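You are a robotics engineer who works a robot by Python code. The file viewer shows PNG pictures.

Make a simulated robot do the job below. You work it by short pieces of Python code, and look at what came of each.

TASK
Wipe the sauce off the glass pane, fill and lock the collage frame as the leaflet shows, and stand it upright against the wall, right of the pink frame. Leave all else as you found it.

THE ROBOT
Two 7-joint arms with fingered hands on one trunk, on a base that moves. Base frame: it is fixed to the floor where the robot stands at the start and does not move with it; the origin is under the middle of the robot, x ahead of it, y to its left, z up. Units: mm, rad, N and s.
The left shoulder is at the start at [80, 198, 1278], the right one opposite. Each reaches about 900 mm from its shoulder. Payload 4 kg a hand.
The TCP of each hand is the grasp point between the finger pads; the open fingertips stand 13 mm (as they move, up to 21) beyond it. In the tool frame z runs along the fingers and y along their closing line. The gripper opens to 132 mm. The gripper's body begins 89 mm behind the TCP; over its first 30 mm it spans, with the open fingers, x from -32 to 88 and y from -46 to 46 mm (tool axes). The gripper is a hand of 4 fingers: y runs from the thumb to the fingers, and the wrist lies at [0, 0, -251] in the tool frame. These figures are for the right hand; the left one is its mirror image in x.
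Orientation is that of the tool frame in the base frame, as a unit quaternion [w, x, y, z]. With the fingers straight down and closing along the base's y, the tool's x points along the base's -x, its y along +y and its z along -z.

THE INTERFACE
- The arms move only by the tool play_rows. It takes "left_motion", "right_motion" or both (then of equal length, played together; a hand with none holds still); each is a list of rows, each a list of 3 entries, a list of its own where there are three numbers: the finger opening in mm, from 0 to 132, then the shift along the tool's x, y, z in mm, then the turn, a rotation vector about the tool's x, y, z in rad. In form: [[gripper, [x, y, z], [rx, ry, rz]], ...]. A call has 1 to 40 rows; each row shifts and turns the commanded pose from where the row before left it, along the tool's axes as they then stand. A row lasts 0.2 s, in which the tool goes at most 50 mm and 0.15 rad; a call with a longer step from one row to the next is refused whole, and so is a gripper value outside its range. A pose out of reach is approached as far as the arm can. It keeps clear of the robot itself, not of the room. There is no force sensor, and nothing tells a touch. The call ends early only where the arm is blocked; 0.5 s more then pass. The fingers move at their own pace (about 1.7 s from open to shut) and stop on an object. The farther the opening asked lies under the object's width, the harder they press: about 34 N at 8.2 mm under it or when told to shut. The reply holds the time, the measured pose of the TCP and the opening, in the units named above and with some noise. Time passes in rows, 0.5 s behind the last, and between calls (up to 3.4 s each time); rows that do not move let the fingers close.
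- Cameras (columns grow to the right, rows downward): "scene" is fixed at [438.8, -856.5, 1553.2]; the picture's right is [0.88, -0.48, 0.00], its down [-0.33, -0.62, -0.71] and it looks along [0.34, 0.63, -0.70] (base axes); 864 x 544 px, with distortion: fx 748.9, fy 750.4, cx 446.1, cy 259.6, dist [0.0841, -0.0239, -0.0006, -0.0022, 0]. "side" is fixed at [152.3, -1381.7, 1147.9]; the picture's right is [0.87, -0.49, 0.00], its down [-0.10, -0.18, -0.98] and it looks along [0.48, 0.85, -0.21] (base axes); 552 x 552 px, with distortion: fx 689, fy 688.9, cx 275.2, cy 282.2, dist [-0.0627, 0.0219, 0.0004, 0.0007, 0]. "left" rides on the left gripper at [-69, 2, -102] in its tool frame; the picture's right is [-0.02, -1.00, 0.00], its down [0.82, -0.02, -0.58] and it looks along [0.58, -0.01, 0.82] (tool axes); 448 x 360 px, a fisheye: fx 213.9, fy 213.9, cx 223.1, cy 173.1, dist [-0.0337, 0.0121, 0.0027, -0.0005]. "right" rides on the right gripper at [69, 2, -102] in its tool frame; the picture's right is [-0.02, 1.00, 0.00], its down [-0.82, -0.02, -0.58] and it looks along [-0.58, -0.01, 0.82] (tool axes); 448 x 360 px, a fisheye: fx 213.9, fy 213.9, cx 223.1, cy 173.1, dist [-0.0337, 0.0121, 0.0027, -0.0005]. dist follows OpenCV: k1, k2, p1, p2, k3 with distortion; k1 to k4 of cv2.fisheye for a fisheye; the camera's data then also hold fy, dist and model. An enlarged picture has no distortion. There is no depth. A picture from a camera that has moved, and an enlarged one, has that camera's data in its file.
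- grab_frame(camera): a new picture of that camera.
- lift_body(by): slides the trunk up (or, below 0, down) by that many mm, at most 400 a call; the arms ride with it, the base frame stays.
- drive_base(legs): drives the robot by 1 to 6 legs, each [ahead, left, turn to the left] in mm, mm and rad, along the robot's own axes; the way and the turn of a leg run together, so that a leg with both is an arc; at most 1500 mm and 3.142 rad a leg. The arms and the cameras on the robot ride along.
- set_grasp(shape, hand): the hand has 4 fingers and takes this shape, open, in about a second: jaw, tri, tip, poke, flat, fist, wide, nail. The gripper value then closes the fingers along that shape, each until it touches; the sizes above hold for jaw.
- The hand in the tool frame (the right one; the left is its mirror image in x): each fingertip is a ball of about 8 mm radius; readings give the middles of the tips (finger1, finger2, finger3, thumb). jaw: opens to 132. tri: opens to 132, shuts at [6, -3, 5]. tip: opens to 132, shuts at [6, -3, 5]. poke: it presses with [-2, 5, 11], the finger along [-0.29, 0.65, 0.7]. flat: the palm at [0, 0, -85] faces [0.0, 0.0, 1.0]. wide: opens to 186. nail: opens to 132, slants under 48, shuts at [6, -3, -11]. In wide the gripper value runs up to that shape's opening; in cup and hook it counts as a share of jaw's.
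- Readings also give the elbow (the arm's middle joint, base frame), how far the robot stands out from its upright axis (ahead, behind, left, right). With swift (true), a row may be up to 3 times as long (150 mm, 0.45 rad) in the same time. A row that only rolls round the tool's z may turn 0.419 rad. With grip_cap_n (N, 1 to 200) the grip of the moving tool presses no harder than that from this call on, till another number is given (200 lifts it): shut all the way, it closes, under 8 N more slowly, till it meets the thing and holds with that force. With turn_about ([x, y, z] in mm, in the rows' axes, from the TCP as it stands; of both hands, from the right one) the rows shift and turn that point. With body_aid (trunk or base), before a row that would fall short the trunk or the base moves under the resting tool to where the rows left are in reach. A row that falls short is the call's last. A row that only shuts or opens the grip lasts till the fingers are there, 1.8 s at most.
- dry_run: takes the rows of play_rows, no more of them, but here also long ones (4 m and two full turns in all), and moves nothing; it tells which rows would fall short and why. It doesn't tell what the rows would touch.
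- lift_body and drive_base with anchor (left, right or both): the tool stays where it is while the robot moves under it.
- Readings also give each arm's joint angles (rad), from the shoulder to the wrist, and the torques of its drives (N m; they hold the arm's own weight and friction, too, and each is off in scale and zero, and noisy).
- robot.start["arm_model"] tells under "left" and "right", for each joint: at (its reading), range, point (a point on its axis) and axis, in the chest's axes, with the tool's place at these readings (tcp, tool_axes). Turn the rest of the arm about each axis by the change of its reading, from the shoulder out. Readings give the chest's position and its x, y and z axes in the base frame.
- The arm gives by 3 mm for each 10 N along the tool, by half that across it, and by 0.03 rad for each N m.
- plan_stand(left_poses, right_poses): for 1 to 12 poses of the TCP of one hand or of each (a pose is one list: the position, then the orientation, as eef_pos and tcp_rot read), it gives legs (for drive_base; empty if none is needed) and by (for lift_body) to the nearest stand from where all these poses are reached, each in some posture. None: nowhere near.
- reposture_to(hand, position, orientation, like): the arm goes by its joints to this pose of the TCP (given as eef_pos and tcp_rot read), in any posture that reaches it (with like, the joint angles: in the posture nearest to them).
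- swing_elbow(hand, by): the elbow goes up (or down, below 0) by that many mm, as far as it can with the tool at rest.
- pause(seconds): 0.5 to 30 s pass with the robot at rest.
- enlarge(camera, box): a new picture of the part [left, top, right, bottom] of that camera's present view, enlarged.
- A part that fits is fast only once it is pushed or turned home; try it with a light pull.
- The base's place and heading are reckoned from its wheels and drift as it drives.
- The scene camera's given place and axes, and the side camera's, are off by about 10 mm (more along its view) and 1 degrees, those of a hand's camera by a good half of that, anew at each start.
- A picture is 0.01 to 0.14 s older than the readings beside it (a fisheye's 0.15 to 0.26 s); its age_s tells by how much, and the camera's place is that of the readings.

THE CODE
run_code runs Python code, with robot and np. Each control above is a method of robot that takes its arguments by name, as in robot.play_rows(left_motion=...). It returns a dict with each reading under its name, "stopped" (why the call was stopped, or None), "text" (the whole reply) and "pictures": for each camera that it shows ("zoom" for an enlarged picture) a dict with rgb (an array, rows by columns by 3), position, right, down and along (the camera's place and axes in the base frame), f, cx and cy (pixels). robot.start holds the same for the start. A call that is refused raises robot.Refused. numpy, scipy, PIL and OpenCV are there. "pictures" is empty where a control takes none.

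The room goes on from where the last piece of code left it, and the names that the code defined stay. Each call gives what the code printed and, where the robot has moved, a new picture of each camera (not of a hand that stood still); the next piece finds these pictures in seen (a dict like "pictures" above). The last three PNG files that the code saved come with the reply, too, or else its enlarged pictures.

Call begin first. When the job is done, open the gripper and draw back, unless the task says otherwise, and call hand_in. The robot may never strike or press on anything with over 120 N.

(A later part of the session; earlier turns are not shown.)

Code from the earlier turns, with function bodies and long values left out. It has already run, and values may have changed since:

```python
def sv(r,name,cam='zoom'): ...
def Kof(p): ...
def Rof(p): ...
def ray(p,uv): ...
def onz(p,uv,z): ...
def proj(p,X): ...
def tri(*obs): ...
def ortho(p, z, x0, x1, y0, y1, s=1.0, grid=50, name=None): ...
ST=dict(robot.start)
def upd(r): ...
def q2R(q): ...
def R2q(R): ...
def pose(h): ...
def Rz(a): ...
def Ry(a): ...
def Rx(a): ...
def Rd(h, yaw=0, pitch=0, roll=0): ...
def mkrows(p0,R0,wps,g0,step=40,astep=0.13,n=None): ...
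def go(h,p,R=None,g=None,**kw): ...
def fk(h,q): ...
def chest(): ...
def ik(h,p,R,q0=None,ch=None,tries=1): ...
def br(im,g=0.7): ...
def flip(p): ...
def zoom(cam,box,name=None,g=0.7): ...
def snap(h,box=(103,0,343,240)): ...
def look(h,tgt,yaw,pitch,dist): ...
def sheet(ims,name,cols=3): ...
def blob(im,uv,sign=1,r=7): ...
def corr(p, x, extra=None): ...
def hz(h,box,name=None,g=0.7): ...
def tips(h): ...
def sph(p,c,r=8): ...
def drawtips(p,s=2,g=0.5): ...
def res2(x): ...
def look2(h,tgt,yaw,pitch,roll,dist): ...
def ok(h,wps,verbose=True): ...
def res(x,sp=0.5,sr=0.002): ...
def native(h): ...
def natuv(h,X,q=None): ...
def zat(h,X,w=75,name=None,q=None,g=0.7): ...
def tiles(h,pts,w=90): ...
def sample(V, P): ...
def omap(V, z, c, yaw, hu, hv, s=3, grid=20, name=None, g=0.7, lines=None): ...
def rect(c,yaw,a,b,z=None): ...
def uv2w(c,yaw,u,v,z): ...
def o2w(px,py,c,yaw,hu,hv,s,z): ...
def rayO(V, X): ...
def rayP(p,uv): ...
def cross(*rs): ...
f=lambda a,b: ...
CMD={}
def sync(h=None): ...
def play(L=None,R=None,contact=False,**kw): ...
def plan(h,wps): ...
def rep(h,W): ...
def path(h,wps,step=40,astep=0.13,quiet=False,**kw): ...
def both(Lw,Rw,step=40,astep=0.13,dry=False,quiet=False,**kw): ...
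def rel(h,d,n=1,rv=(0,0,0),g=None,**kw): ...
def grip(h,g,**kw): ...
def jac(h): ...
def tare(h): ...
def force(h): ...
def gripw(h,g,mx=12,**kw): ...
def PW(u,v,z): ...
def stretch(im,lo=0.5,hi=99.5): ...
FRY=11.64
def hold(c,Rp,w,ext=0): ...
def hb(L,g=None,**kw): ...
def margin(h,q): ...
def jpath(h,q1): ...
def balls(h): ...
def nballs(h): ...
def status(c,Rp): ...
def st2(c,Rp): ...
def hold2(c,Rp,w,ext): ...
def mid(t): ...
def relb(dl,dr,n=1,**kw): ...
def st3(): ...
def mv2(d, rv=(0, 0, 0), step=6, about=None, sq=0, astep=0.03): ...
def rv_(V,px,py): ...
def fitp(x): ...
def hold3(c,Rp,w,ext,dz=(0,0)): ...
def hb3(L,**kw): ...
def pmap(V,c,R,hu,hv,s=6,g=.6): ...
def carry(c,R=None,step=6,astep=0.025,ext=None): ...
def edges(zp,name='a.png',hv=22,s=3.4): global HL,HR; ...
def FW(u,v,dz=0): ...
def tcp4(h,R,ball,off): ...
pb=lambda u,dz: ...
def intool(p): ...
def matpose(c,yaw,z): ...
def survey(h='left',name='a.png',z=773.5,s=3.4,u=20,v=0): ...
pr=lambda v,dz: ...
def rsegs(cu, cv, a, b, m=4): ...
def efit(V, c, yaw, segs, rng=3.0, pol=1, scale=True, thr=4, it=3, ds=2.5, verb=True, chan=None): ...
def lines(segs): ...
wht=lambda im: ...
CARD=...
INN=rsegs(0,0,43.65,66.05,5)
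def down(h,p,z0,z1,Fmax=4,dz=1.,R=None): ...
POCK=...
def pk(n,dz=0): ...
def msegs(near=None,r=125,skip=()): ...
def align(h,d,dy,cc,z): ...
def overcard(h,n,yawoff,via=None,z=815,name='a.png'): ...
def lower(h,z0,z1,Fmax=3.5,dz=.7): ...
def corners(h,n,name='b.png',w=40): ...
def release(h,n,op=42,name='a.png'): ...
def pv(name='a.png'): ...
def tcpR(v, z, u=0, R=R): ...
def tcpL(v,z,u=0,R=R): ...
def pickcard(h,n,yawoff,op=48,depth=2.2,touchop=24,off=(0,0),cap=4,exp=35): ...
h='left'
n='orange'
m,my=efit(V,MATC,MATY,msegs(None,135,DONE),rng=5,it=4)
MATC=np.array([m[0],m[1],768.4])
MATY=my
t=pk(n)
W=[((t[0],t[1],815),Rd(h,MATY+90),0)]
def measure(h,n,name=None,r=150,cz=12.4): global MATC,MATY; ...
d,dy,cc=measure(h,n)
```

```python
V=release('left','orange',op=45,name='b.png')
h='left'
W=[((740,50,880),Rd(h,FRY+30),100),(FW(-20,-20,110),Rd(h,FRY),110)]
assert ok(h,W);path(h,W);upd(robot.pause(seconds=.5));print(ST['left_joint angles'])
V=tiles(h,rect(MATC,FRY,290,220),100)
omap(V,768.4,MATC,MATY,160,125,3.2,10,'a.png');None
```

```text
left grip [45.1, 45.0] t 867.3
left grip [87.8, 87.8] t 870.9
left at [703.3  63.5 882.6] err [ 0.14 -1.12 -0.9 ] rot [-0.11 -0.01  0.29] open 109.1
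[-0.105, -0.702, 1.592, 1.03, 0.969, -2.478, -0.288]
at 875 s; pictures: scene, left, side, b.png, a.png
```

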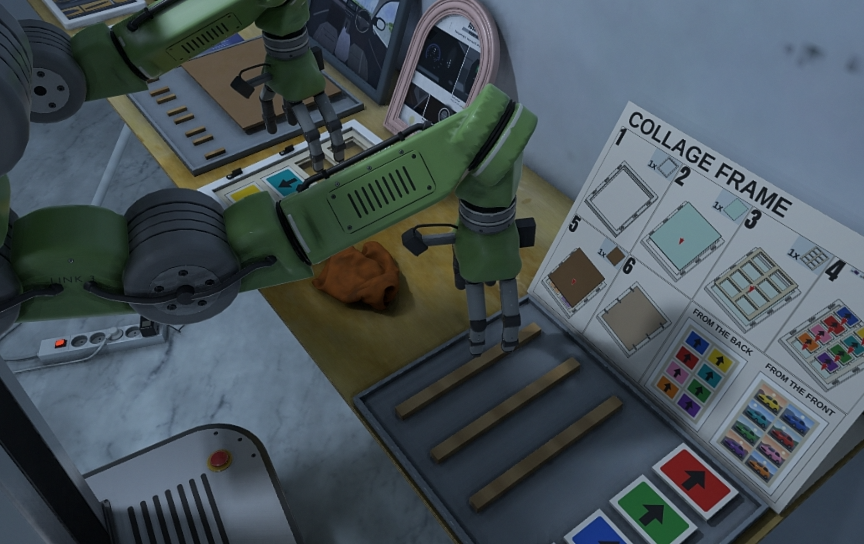

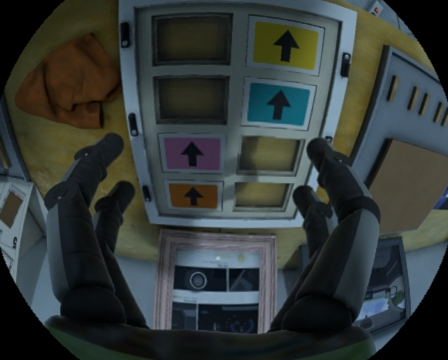

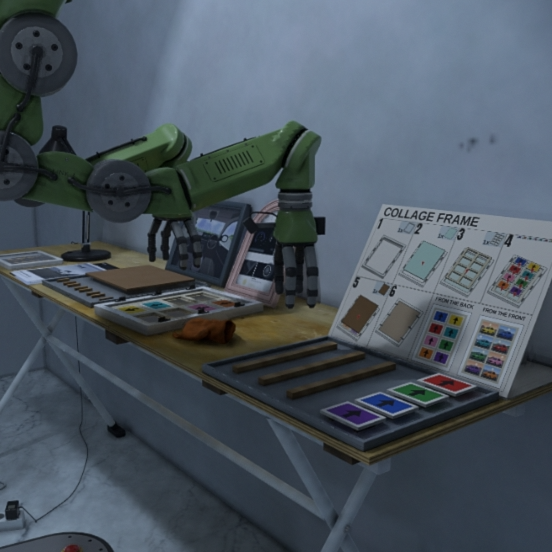

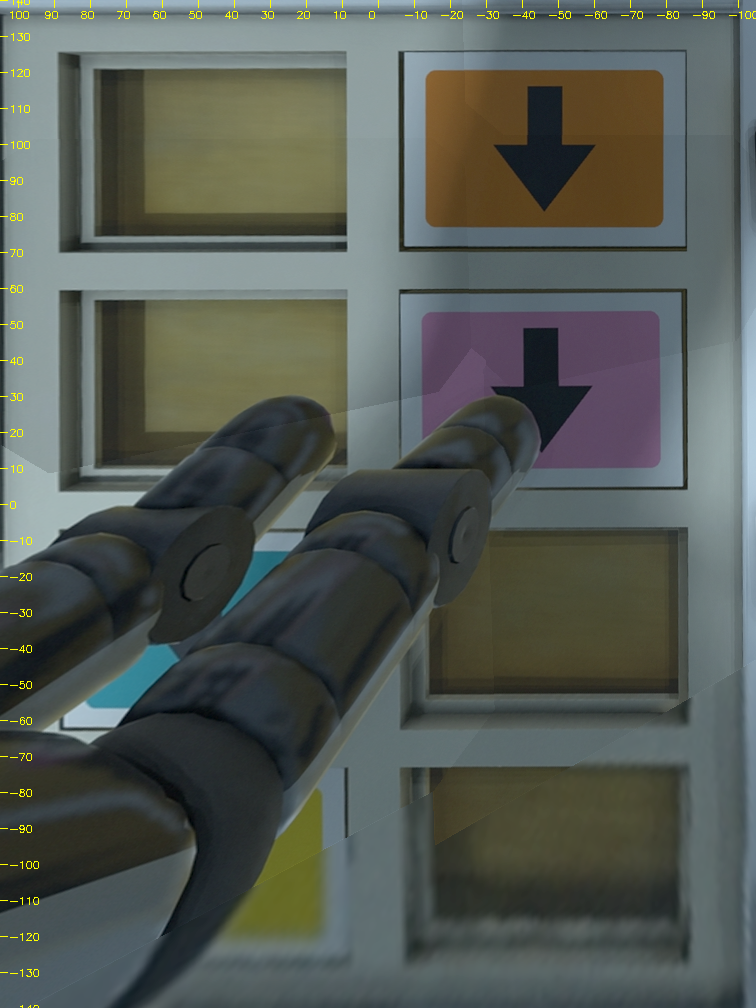

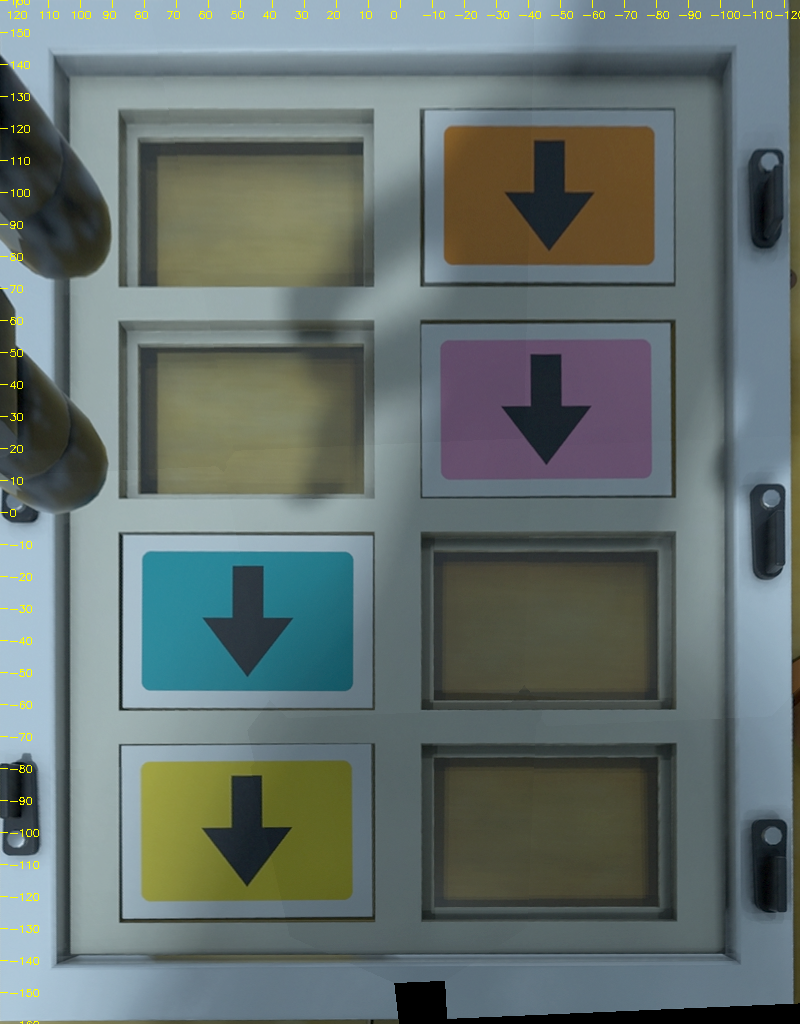

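```python
W=[((775,130,900),Rd('left',FRY),60),((730,400,900),Rd('left',FRY+20),60)]
assert ok('left',W);path('left',W)
h='right'
W=[((770,-500,880),Rd(h,0),110),((775,-615,860),Rd(h,8),110)]
assert ok(h,W);path(h,W);upd(robot.pause(seconds=.5));print(ST['right_joint angles'],chest()[0])
V=tiles(h,rect(np.array([795,-615,770]),8,330,160),90)
omap(V,770.7,(795,-615),8,180,90,3,20,'a.png');None
```

```text
left at [730.  399.8 899.8] err [ 0.  -0.2 -0.2] rot [0.13 0.39 0.27] open 59.8
right at [ 774.2 -617.2  859.7] err [-0.8 -2.2 -0.3] rot [0.22 0.13 0.02] open 108.3
[0.658, 0.291, 0.892, 0.613, 0.806, -2.251, -1.562] [ 282.1  -97.2 1270.8]
at 880 s; pictures: scene, right, left, side, a.png
```

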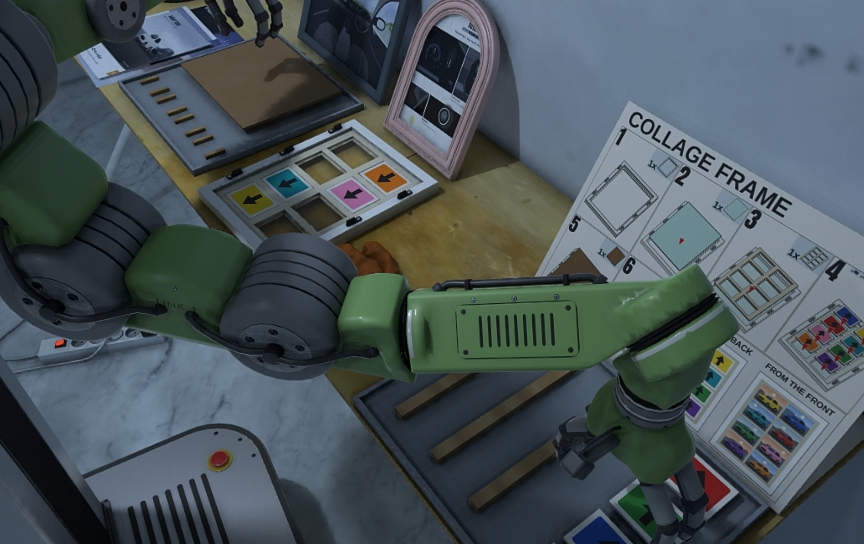

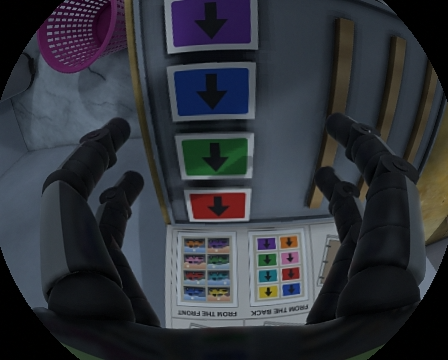

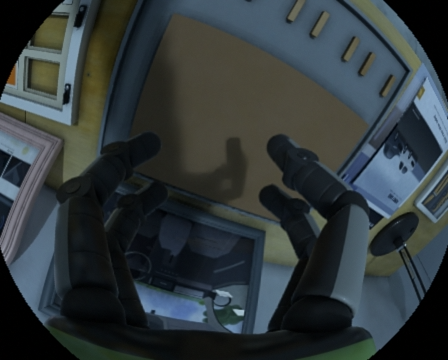

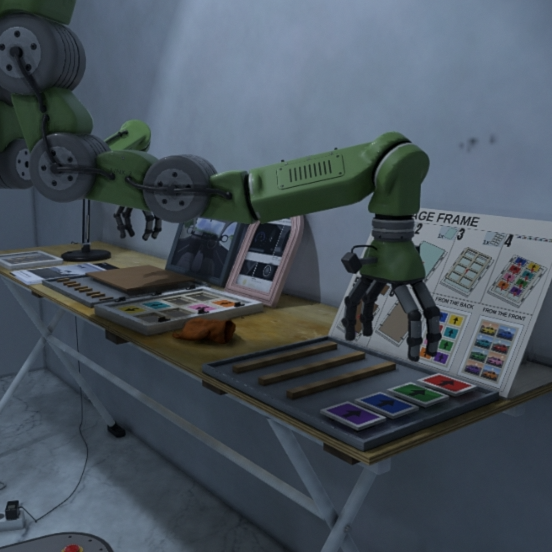

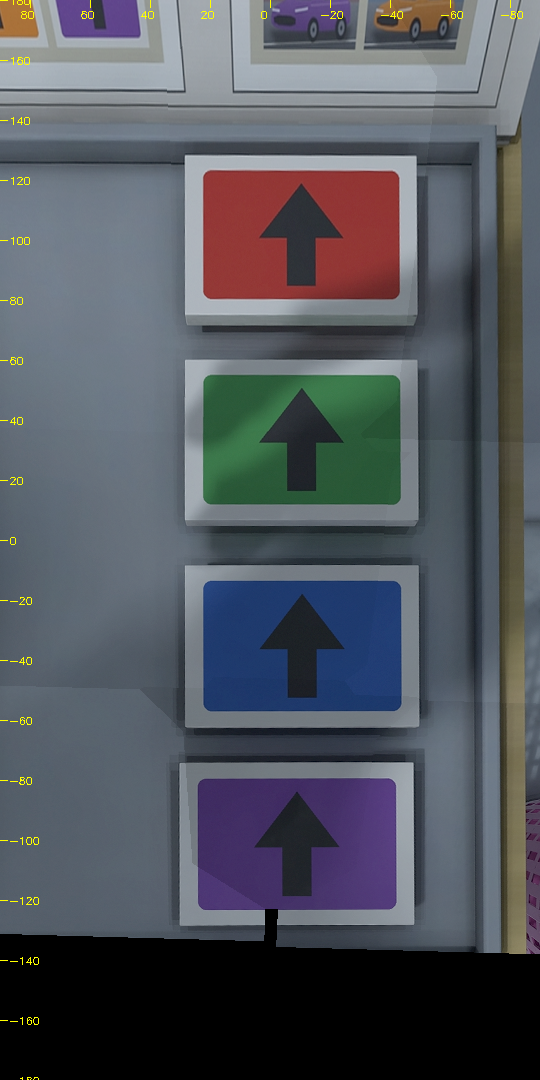

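```python
U8r=Rz(8);B0=np.array([795,-615,770.7])
for n,(u,v) in dict(purple=(-101,-9),blue=(-35,-10.5),green=(34,-10.5),red=(101.5,-10.3)).items():
    CARD[n]=efit(V,B0+U8r@[u,v,0],8,INN,chan=wht,rng=3,it=4)
h='right'
print([j['range'] for j in robot.start['arm_model']['right']['joints']] if 'joints' in robot.start['arm_model']['right'] else robot.start['arm_model']['right'].keys())
for n in ('blue','green','red','purple'):
    c,y=CARD[n];t=pk(n)
    for sgn in (-1,1):
        W=[((c[0],c[1],780),Rd(h,y)),((c[0],c[1],830),None),((780,-420,840),Rd(h,y+sgn*60)),((770,-200,850),Rd(h,y+sgn*120)),((t[0],t[1],840),Rd(h,FRY+sgn*180)),((t[0],t[1],779),None)]
        print(n,sgn,ok(h,W))
```

```text
fit c [ 695.89 -638.03  771.01] yaw 8.17 inl 69/70 per side [22, 21, 13, 13]
fit c [ 761.56 -630.62  770.41] yaw 8.04 inl 70/70 per side [22, 22, 13, 13]
fit c [ 830.5  -620.79  769.1 ] yaw 7.96 inl 70/70 per side [22, 22, 13, 13]
fit c [ 899.63 -611.    768.08] yaw 7.90 inl 70/70 per side [22, 22, 13, 13]
dict_keys(['at', 'range', 'point', 'axis', 'slides', 'tcp', 'tool_axes'])
blue -1 True
right hand would fall short: row 34 (row 34: joint 7 at its end (1 is at the shoulder); short by 5.0 mm and 0.0 rad; another posture of the arm reaches the last pose; with body_aid the robot looks for a place from which the rows are in reach)
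blue 1 False
green -1 True
right hand would fall short: row 31, 32, 33, 34 (row 31: joint 7 at its end (1 is at the shoulder); short by 19.0 mm and 0.07 rad; another posture of the arm reaches the last pose; with body_aid the robot looks for a place from which the rows are in reach)
green 1 False
right hand would fall short: row 4 (row 4: the arm is stretched; short by 23.0 mm and 0.0 rad; another posture of the arm reaches the last pose; with body_aid the robot looks for a place from which the rows are in reach)
red -1 False
right hand would fall short: row 4, 35 (row 4: the arm is stretched; short by 23.0 mm and 0.0 rad; another posture of the arm reaches the last pose; with body_aid the robot looks for a place from which the rows are in reach)
red 1 False
right hand would fall short: row 32, 33, 34 (row 32: the arm is stretched; short by 15.0 mm and 0.035 rad; the last pose is in reach with the trunk moved by -100.0 mm; with body_aid the robot looks for a place from which the rows are in reach)
purple -1 False
right hand would fall short: row 30, 31, 32, 33, 34 (row 30: joint 7 at its end (1 is at the shoulder); short by 29.0 mm and 0.087 rad; the last pose is in reach with the trunk moved by -100.0 mm; with body_aid the robot looks for a place from which the rows are in reach)
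purple 1 False
at 880 s; pictures: scene, side
```

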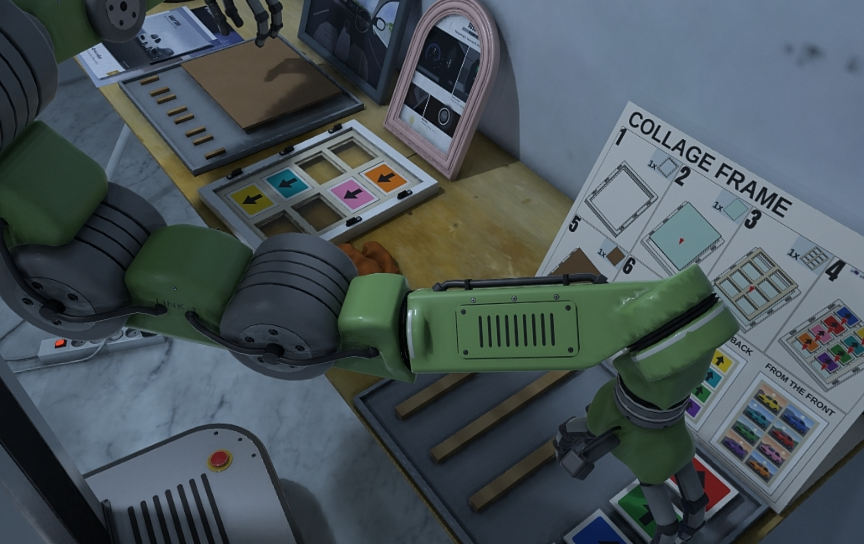

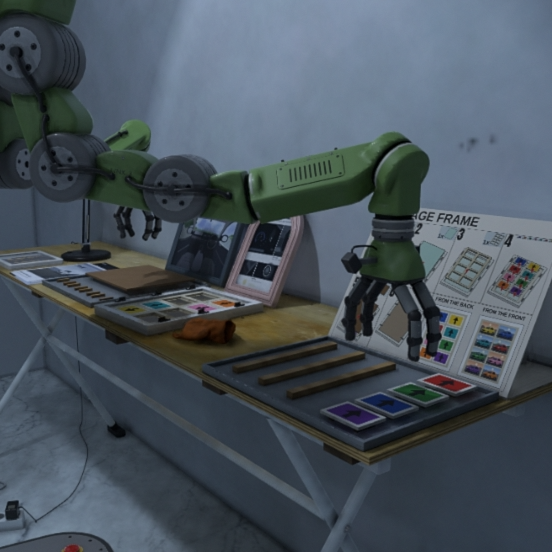

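```python
h='right'
overcard(h,'blue',0,name='b.png')
zc=pickcard(h,'blue',0,op=72,touchop=36,depth=2.2,cap=5,exp=62)
V=tiles(h,rect(CMD[h][0]-[0,0,11],8,80,100),80)
cc,cy=efit(V,pose(h)[0]-[0,0,12],8,INN,chan=wht,rng=3,it=4);print(pose(h)[0]-cc)
zat(h,CMD[h][0]-[0,0,11],170,'a.png');None
```

```text
right at [ 763.6 -631.8  814.3] err [ 2.04 -1.18 -0.7 ] rot [-0.02  0.23  0.1 ] open 79.9
fit c [ 761.63 -631.57  769.59] yaw 8.09 inl 70/70 per side [22, 22, 13, 13]
right grip [35.5, 35.6] t 884.0
right down [(786.0, -0.2), (785.0, 0.1), (784.0, -0.2), (783.0, -0.2), (782.0, 1.7), (781.0, 5.2)] contact at 782.6
right grip [71.1, 71.3] t 892.2
F [-0.02  0.15 -0.42]
right grip [57.6, 57.6] t 894.6
F [ 0.31 -0.06  3.27]
[[18.1, 38.6, 4.6], [-17.3, 37.8, 5.3], [-18.8, -38.9, 3.9], [18.7, -36.1, 4.5]]
NOT HELD
fit c [ 761.94 -633.11  770.58] yaw 8.05 inl 66/70 per side [22, 22, 13, 9]
[-0.44  2.01 11.82]
at 895 s; pictures: scene, right, side, b.png, a.png
```

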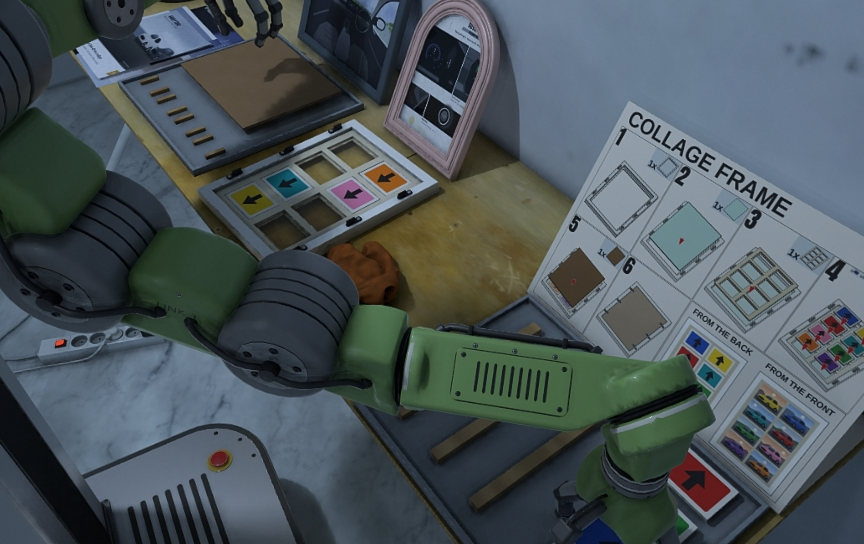

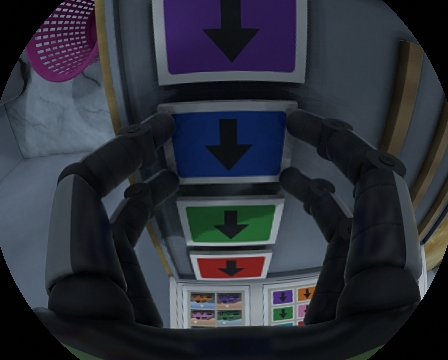

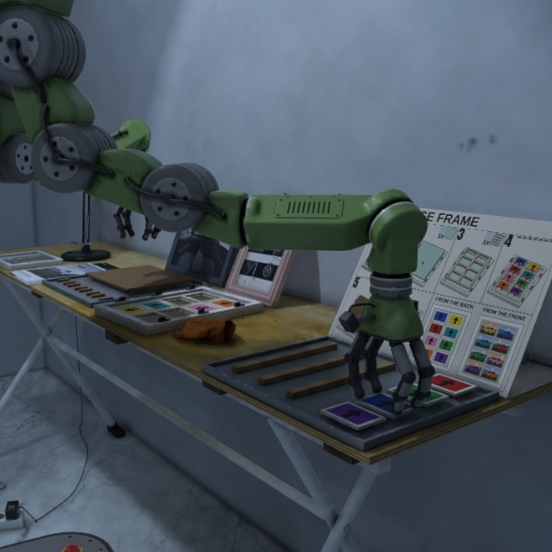

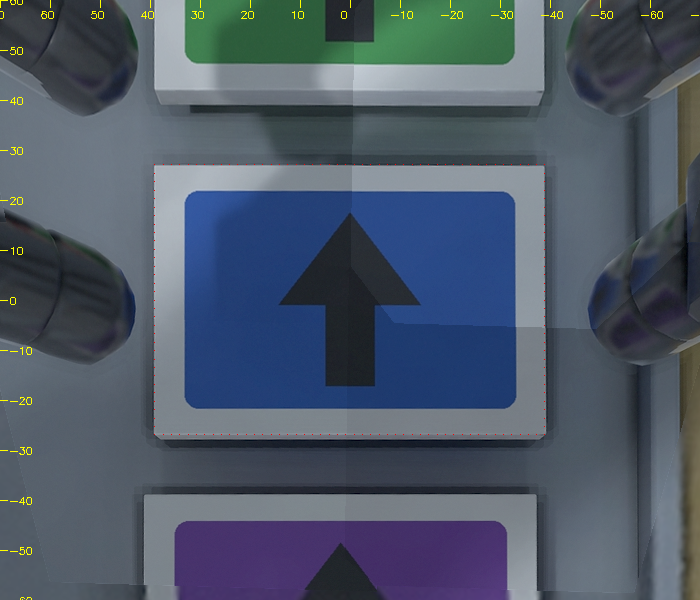

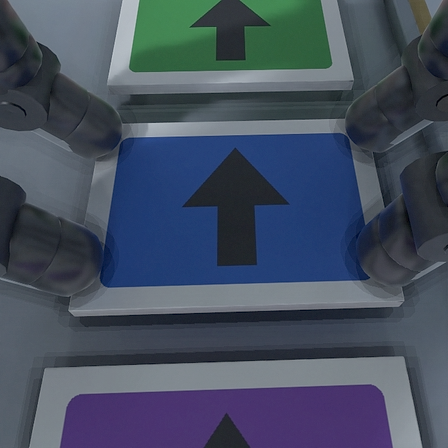

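```python
h='right'
rel(h,[0,0,8],n=4,contact=True,quiet=True);rel(h,[0,0,18],n=3,contact=True,quiet=True)
upd(robot.pause(seconds=.5))
print(ST[h+'_opening'],np.round((tips(h)-pose(h)[0])@pose(h)[1],1).tolist())
V=tiles(h,rect(CMD[h][0]-[0,0,11],8,80,100),80)
cc,cy=efit(V,pose(h)[0]-[0,0,12],8,INN,chan=wht,rng=3,it=4);print(pose(h)[0]-cc)
zat(h,CMD[h][0]-[0,0,11],170,'a.png');None
```

```text
57.5 [[18.1, 38.6, 4.6], [-17.3, 37.8, 5.3], [-18.6, -37.9, 5.2], [19.0, -36.2, 6.9]]
fit c [ 761.15 -632.19  795.77] yaw 8.01 inl 66/70 per side [22, 22, 13, 9]
[ 1.65  0.79 11.53]
at 897 s; pictures: scene, right, side, a.png
```

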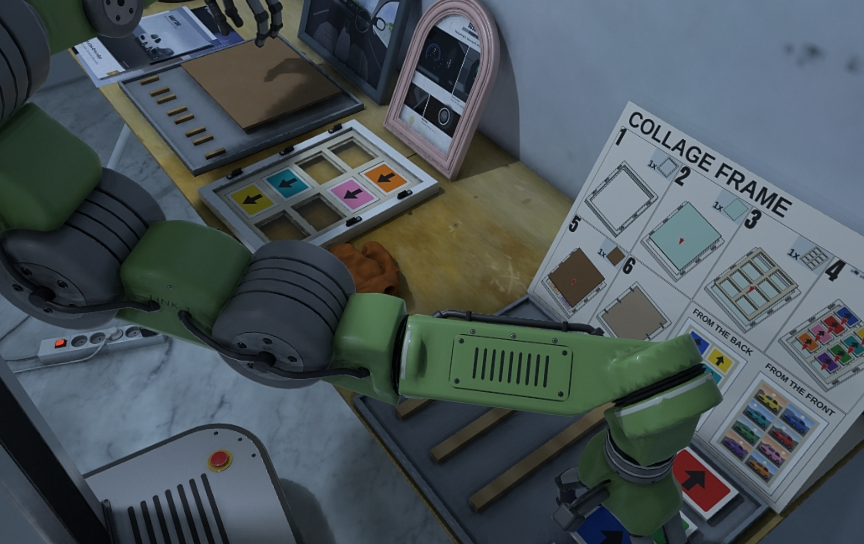

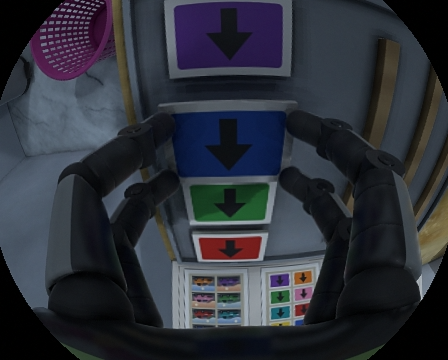

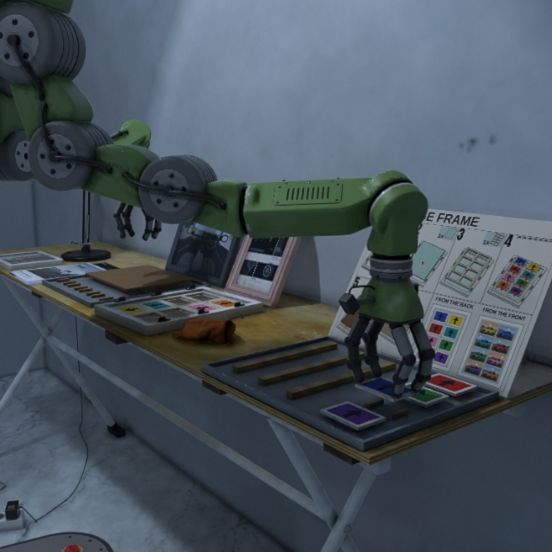

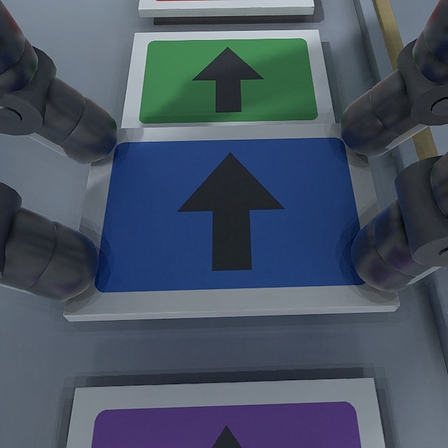

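```python
def bring(h,n):
    t=pk(n);p=CMD[h][0];y=CARD[n][1]
    W=[((p[0]-(20 if p[0]>850 else 0),p[1],828),None,0),((790,-420,830),Rd(h,y-60),0),((780,-200,832),Rd(h,y-120),0),((t[0],t[1],828),Rd(h,MATY-180),0)]
    assert ok(h,W)
    r=path(h,W,step=18,astep=.1);assert not r['stopped']
    go(h,(t[0],t[1],794),step=7);print(ST[h+'_opening'],ST[h+'_joint angles'])
def lineup(h,n):
    for z in (791,790):
        d,dy,cc=measure(h,n)
        assert np.linalg.norm(d[:2])<6
        align(h,d,dy,cc,z)
    d,dy,cc=measure(h,n,'a.png');print(ST[h+'_opening'],pose(h)[0]-cc);return d,dy,cc
h='right';n='blue'
bring(h,n);d,dy,cc=lineup(h,n)
```

```text
right at [632.8  18.6 826.4] err [ 0.3  -1.61 -1.6 ] rot [-0.43 -0.27 -0.09] open 57.5
right at [633.6  20.9 793.1] err [ 1.1   0.69 -0.9 ] rot [-0.35 -0.09  0.02] open 57.5
57.5 [-0.86, -0.358, 1.564, 0.347, 0.597, -1.89, 2.84]
fit c [718.46  86.04 769.55] yaw 11.46 inl 226/378 per side [54, 89, 31, 52]
fit c [632.15  20.4  781.21] yaw 10.97 inl 66/70 per side [22, 22, 9, 13]
pocket-card [ -1.37   0.19 -11.66] dyaw 0.49
fit c [718.53  84.7  770.21] yaw 11.41 inl 203/378 per side [39, 93, 34, 37]
fit c [630.73  19.12 779.11] yaw 11.40 inl 66/70 per side [22, 22, 9, 13]
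pocket-card [ 0.03 -0.08 -8.91] dyaw 0.01
fit c [719.34  85.85 768.92] yaw 11.47 inl 216/378 per side [36, 89, 41, 50]
fit c [631.5   19.29 776.98] yaw 11.45 inl 65/70 per side [22, 22, 9, 12]
pocket-card [ 0.32  0.76 -8.06] dyaw 0.02
57.5 [-1.3  -0.19 11.92]
at 911 s; pictures: scene, right, side, a.png
```

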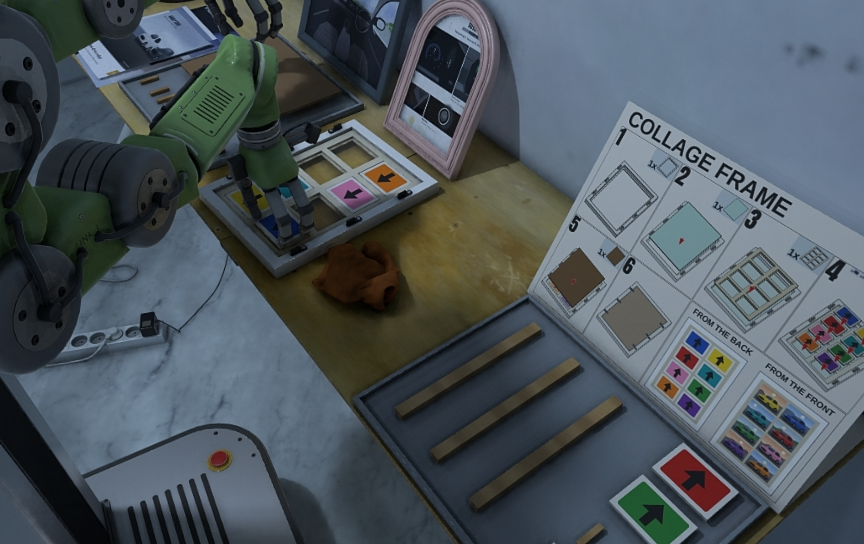

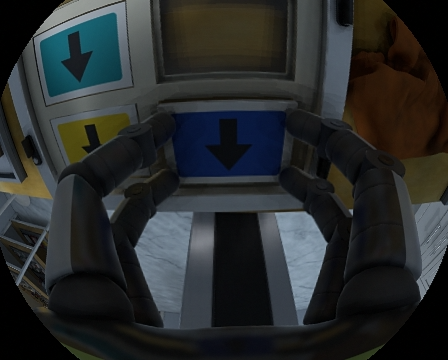

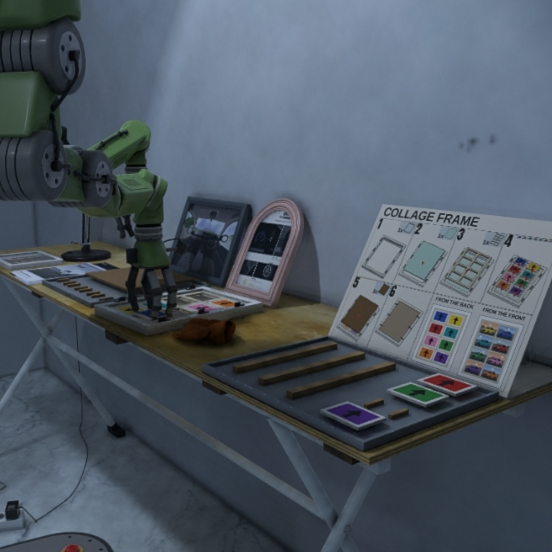

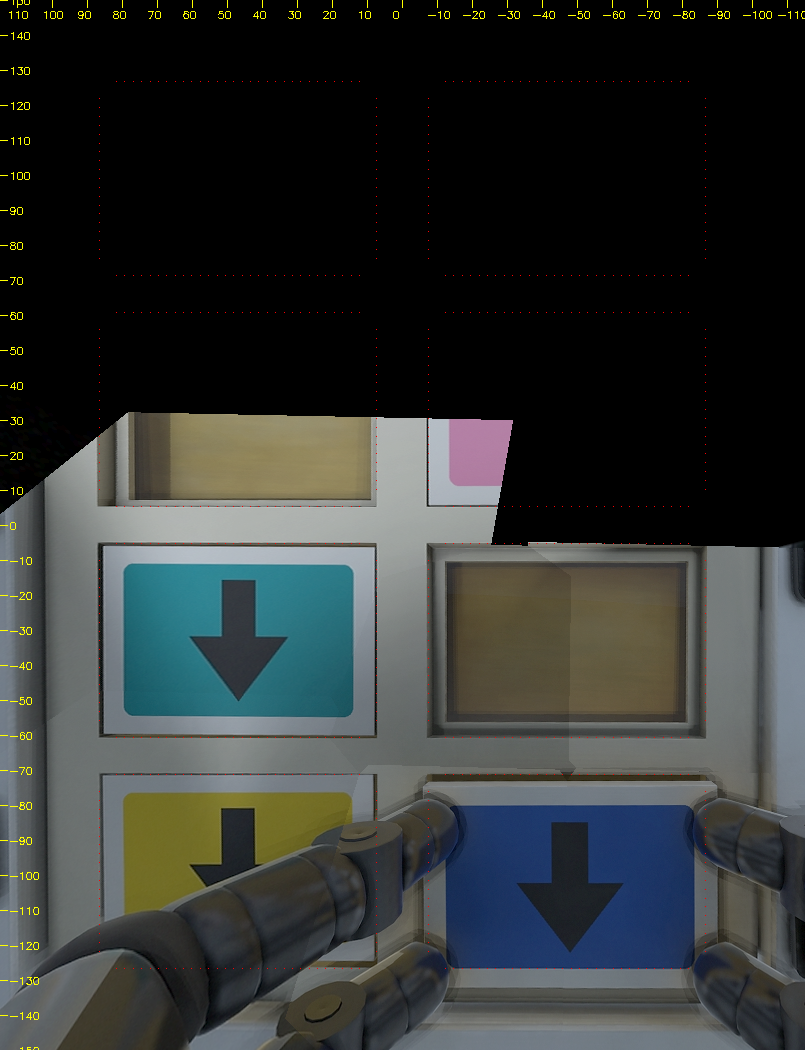

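```python
align(h,d*.8,dy*.6,cc,788)
d,dy,cc=measure(h,n)
align(h,d*.8,dy*.6,cc,787.5)
lower(h,787,779)
d,dy,cc=measure(h,n);corners(h,n)
```

```text
fit c [718.65  85.22 769.42] yaw 11.40 inl 195/378 per side [32, 93, 31, 39]
fit c [630.8   19.65 775.57] yaw 11.50 inl 65/70 per side [22, 22, 9, 12]
pocket-card [ 0.08 -0.09 -6.16] dyaw -0.10
[(786.3, 0.8), (785.6, 1.7), (784.9, 2.1), (784.2, 3.5)] contact 785.3
fit c [719.66  84.8  770.1 ] yaw 11.41 inl 209/378 per side [35, 87, 35, 52]
fit c [632.34  19.34 772.8 ] yaw 11.75 inl 57/70 per side [22, 22, 0, 13]
pocket-card [-0.45 -0.11 -2.69] dyaw -0.34
at 916 s; pictures: scene, right, side, b.png
```

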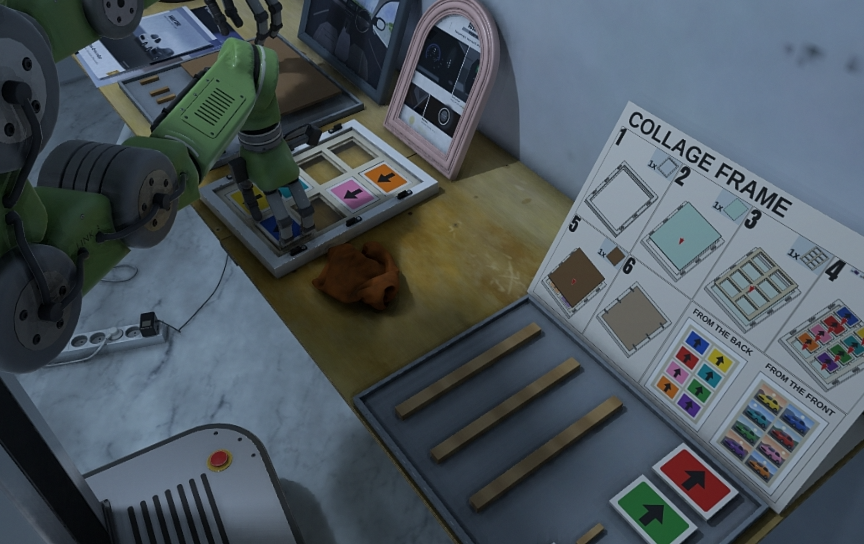

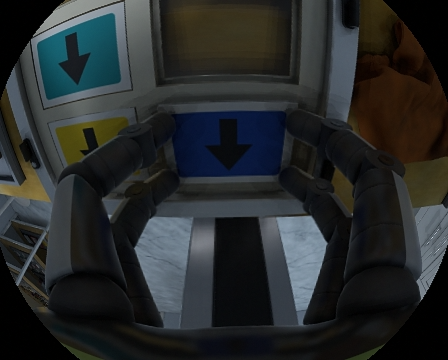

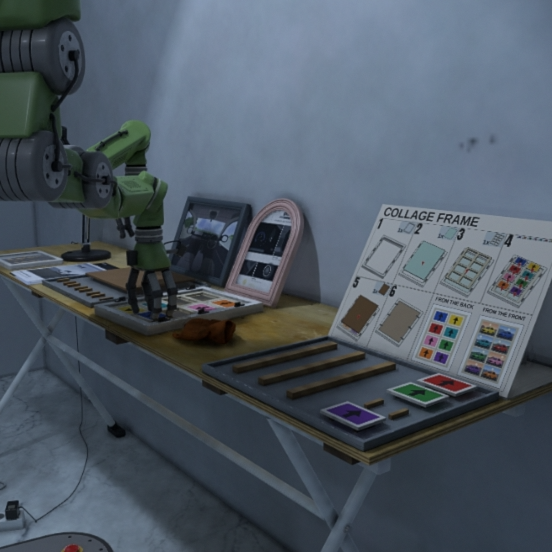

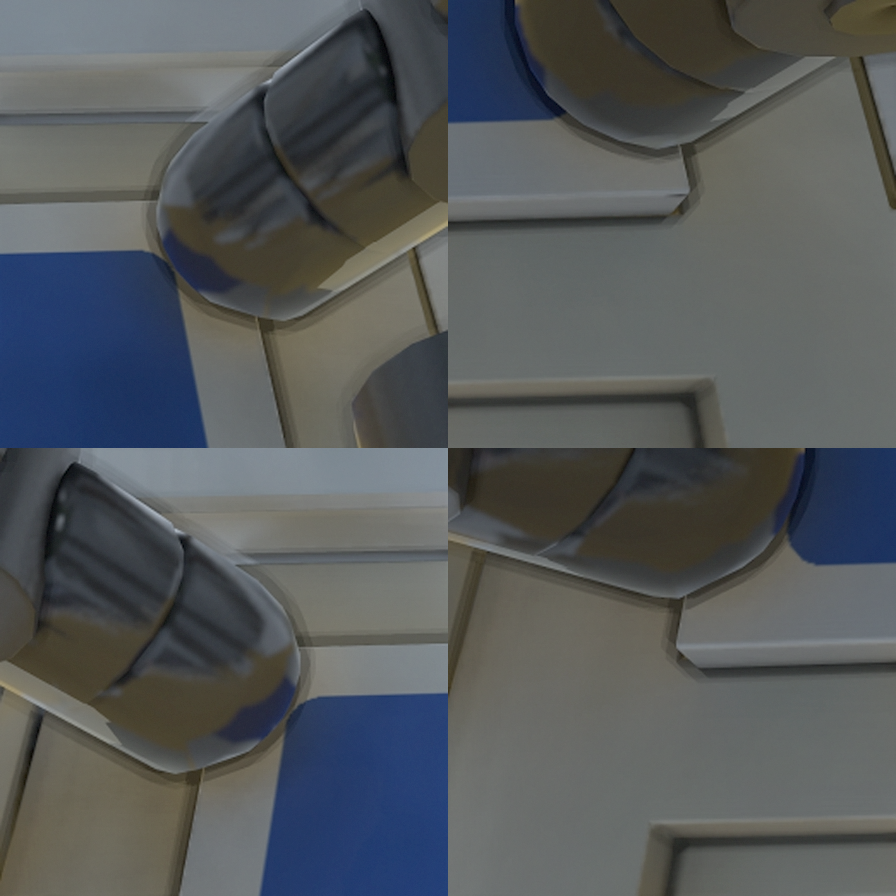

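```python
rel(h,[0,0,2],contact=True,quiet=True)
rel(h,Rz(MATY)@[-.9,0,0],rv=(0,0,-.15),contact=True,quiet=True)
lower(h,786.2,779)
d,dy,cc=measure(h,n);corners(h,n)
```

```text
[(785.5, 0.6), (784.8, 0.8), (784.1, -0.2), (783.4, 0.3), (782.7, 0.7), (782.0, 1.6), (781.3, 1.1), (780.6, 5.4)] contact 782.3
fit c [719.15  86.43 770.29] yaw 11.53 inl 206/378 per side [33, 88, 33, 52]
fit c [631.33  20.75 769.71] yaw 11.67 inl 66/70 per side [22, 22, 9, 13]
pocket-card [ 0.18 -0.2   0.59] dyaw -0.13
at 921 s; pictures: scene, right, side, b.png
```

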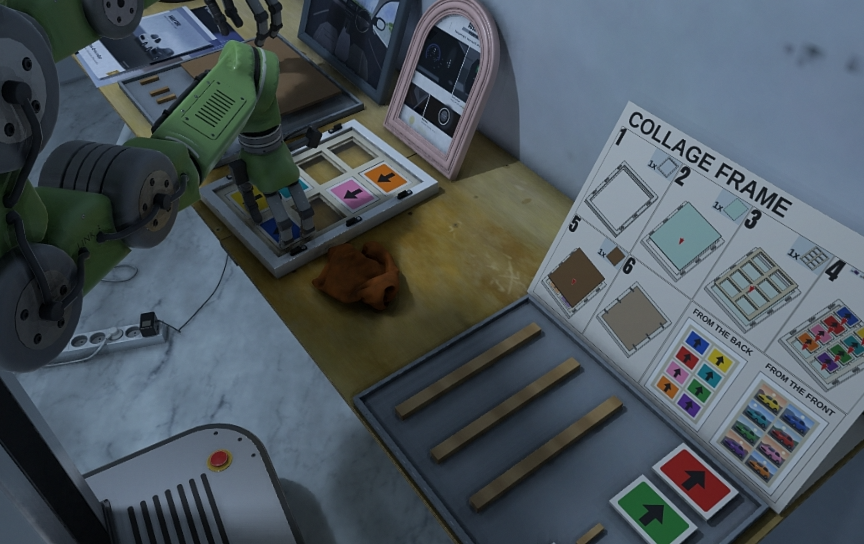

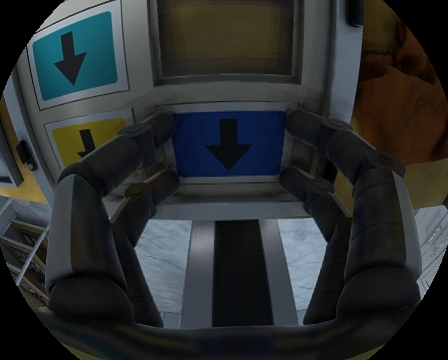

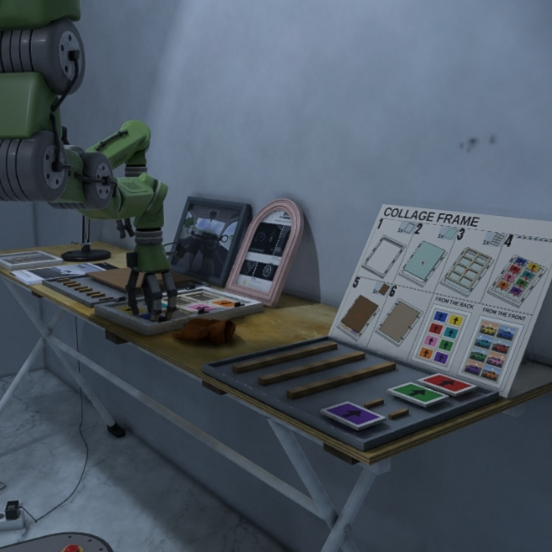

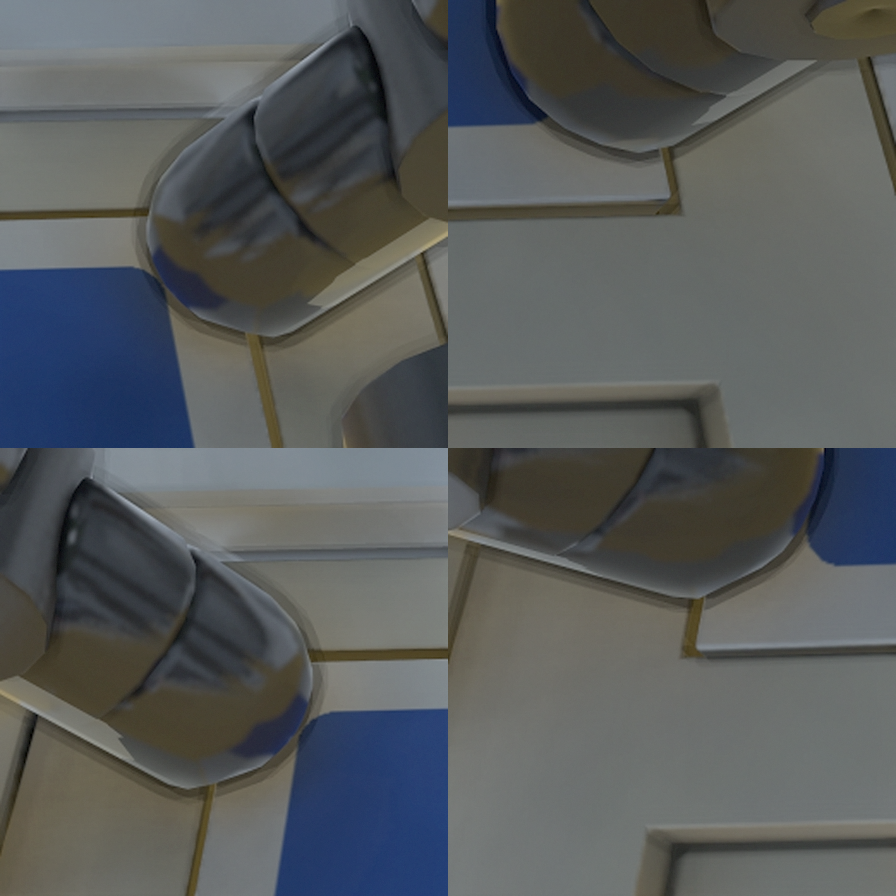

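```python
V=release('right','blue',op=68,name='b.png')
def back(h,n):
    y=CARD[n][1]
    return [((770,-150,845),Rd(h,y-120),80),((790,-420,845),Rd(h,y-60),80)]
h='right';n='green'
overcard(h,n,0,via=back(h,n),name='c.png')
zc=pickcard(h,n,0,op=72,touchop=36,depth=2.2,cap=5,exp=59.5)
V=tiles(h,rect(CMD[h][0]-[0,0,11],8,80,100),80)
cc,cy=efit(V,pose(h)[0]-[0,0,12],8,INN,chan=wht,rng=3,it=4);print(pose(h)[0]-cc)
zat(h,CMD[h][0]-[0,0,11],170,'a.png');None
```

```text
right grip [68.9, 68.5, 68.6] t 923.7
right grip [88.2, 88.3] t 926.9
right at [ 829.8 -621.9  813.3] err [-0.7  -1.11 -1.7 ] rot [ 0.02 -0.23 -0.05] open 59.9
fit c [ 830.59 -621.93  770.14] yaw 8.04 inl 70/70 per side [22, 22, 13, 13]
right grip [34.1, 35.5, 35.5] t 936.0
right down [(786.0, -0.1), (785.0, 0.1), (784.0, -0.5), (783.0, 1.9), (782.0, 4.6)] contact at 783.4
right grip [71.4, 71.5] t 942.7
F [-0.39  0.39 -0.16]
right grip [57.2, 57.1] t 945.0
F [0.31 0.28 3.09]
[[18.4, 39.0, 6.3], [-18.0, 38.7, 6.2], [-17.9, -37.8, 4.8], [17.9, -35.3, 6.5]]
opening 57.1
fit c [ 830.9  -622.99  796.27] yaw 8.05 inl 67/70 per side [22, 22, 13, 10]
[-0.1   1.49 11.13]
at 947 s; pictures: scene, right, side, b.png, c.png, a.png
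```

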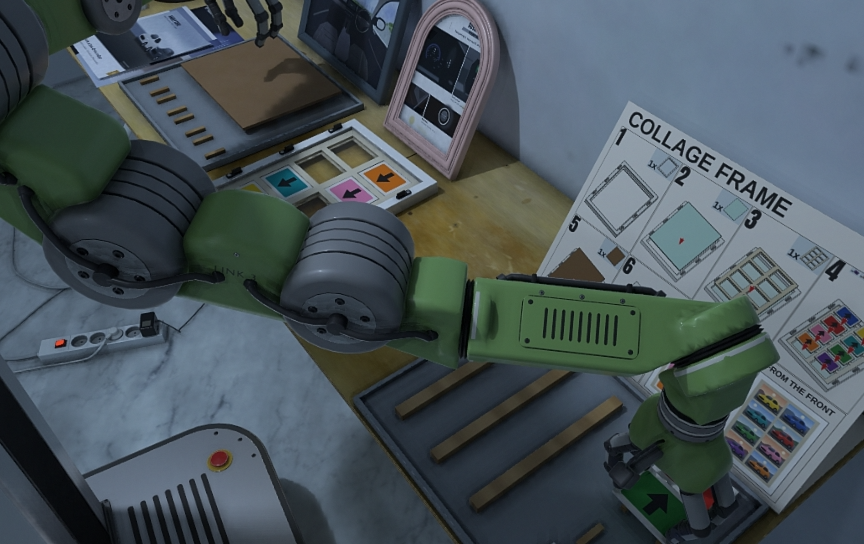

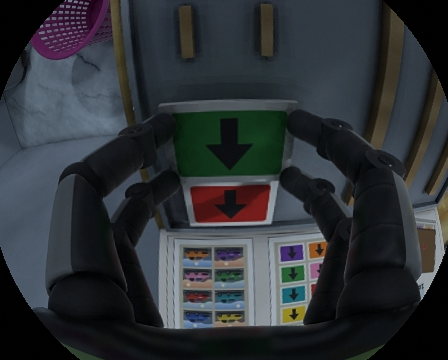

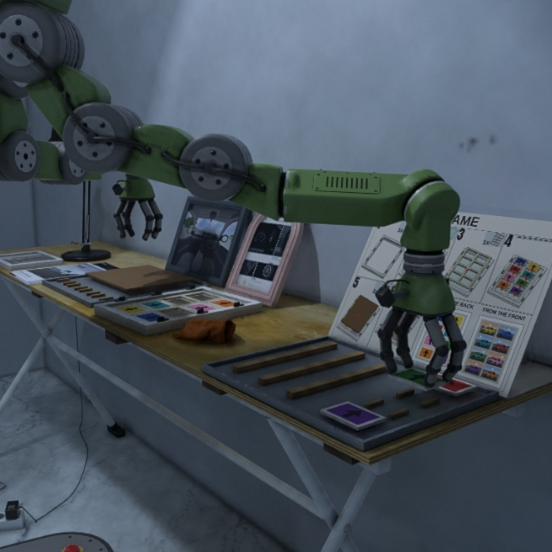

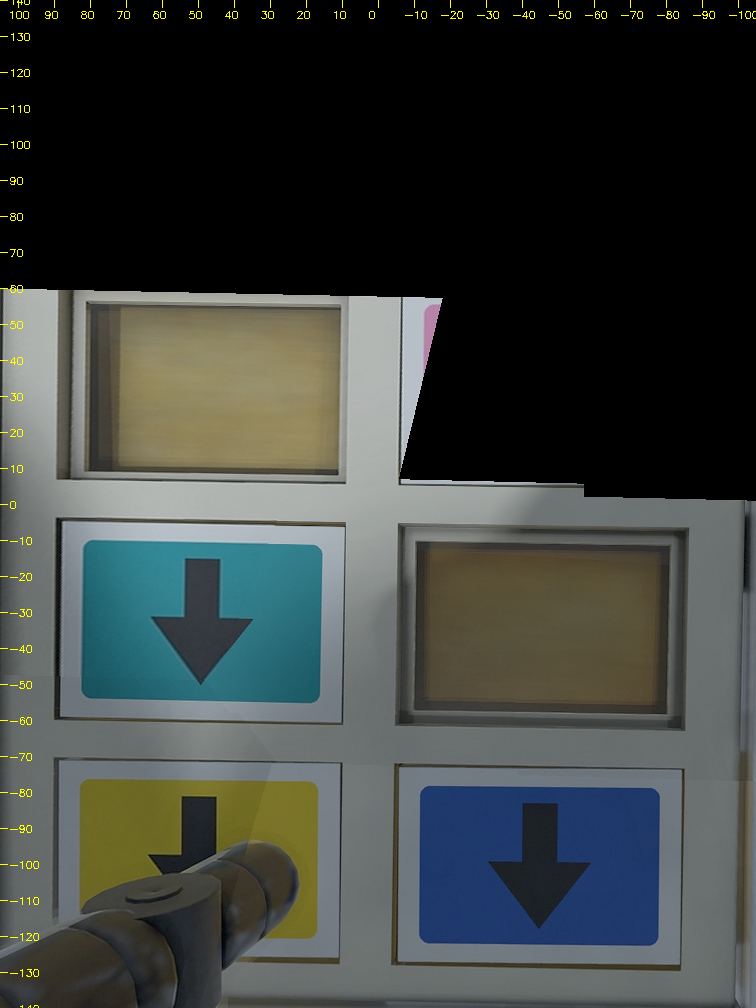

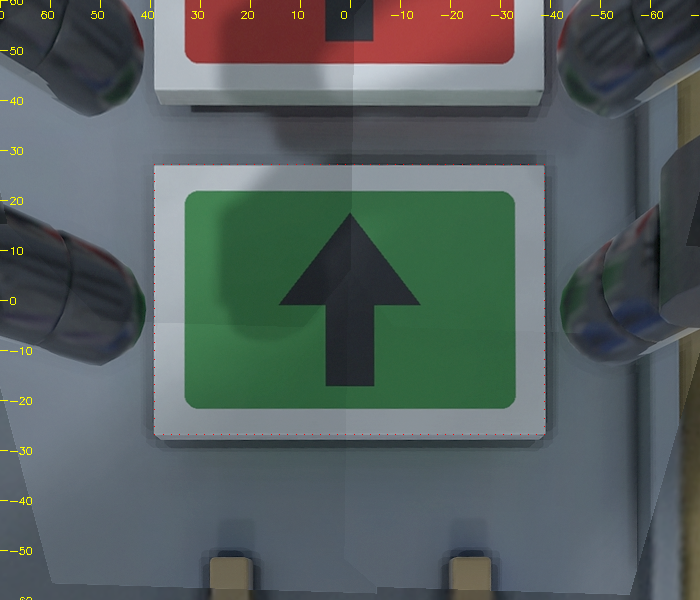

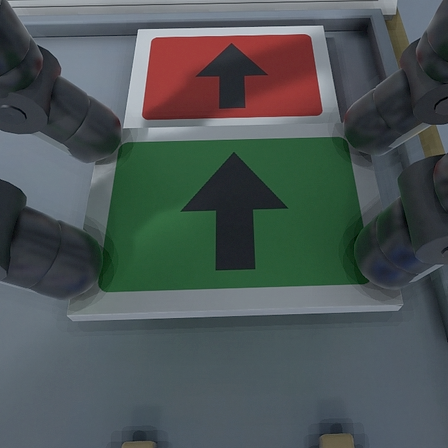

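```python
bring(h,n);d,dy,cc=lineup(h,n)
```

```text
right at [742.5 138.7 826.2] err [ 0.41 -0.38 -1.8 ] rot [-0.13  0.1   0.4 ] open 57.0
right at [742.3 138.2 794.2] err [ 0.21 -0.88  0.2 ] rot [-0.1   0.09  0.32] open 57.0
57.0 [-0.846, 0.698, 0.613, 0.112, 0.522, -1.705, 2.731]
fit c [716.96  88.21 768.67] yaw 10.32 inl 280/558 per side [76, 93, 85, 26]
fit c [740.41 138.69 781.96] yaw 11.65 inl 64/70 per side [22, 22, 9, 11]
pocket-card [  0.89   1.54 -13.28] dyaw -1.33
fit c [718.49  88.27 768.61] yaw 10.32 inl 284/558 per side [77, 92, 90, 25]
fit c [742.43 139.94 779.61] yaw 10.34 inl 65/70 per side [22, 22, 10, 11]
pocket-card [  0.2    0.45 -11.  ] dyaw -0.02
fit c [717.7   88.72 768.36] yaw 10.41 inl 278/558 per side [62, 92, 98, 26]
fit c [741.72 140.99 778.19] yaw 10.42 inl 64/70 per side [22, 22, 9, 11]
pocket-card [-0.07 -0.07 -9.83] dyaw -0.01
57.0 [ 0.68  1.21 12.41]
at 963 s; pictures: scene, right, side, a.png
```

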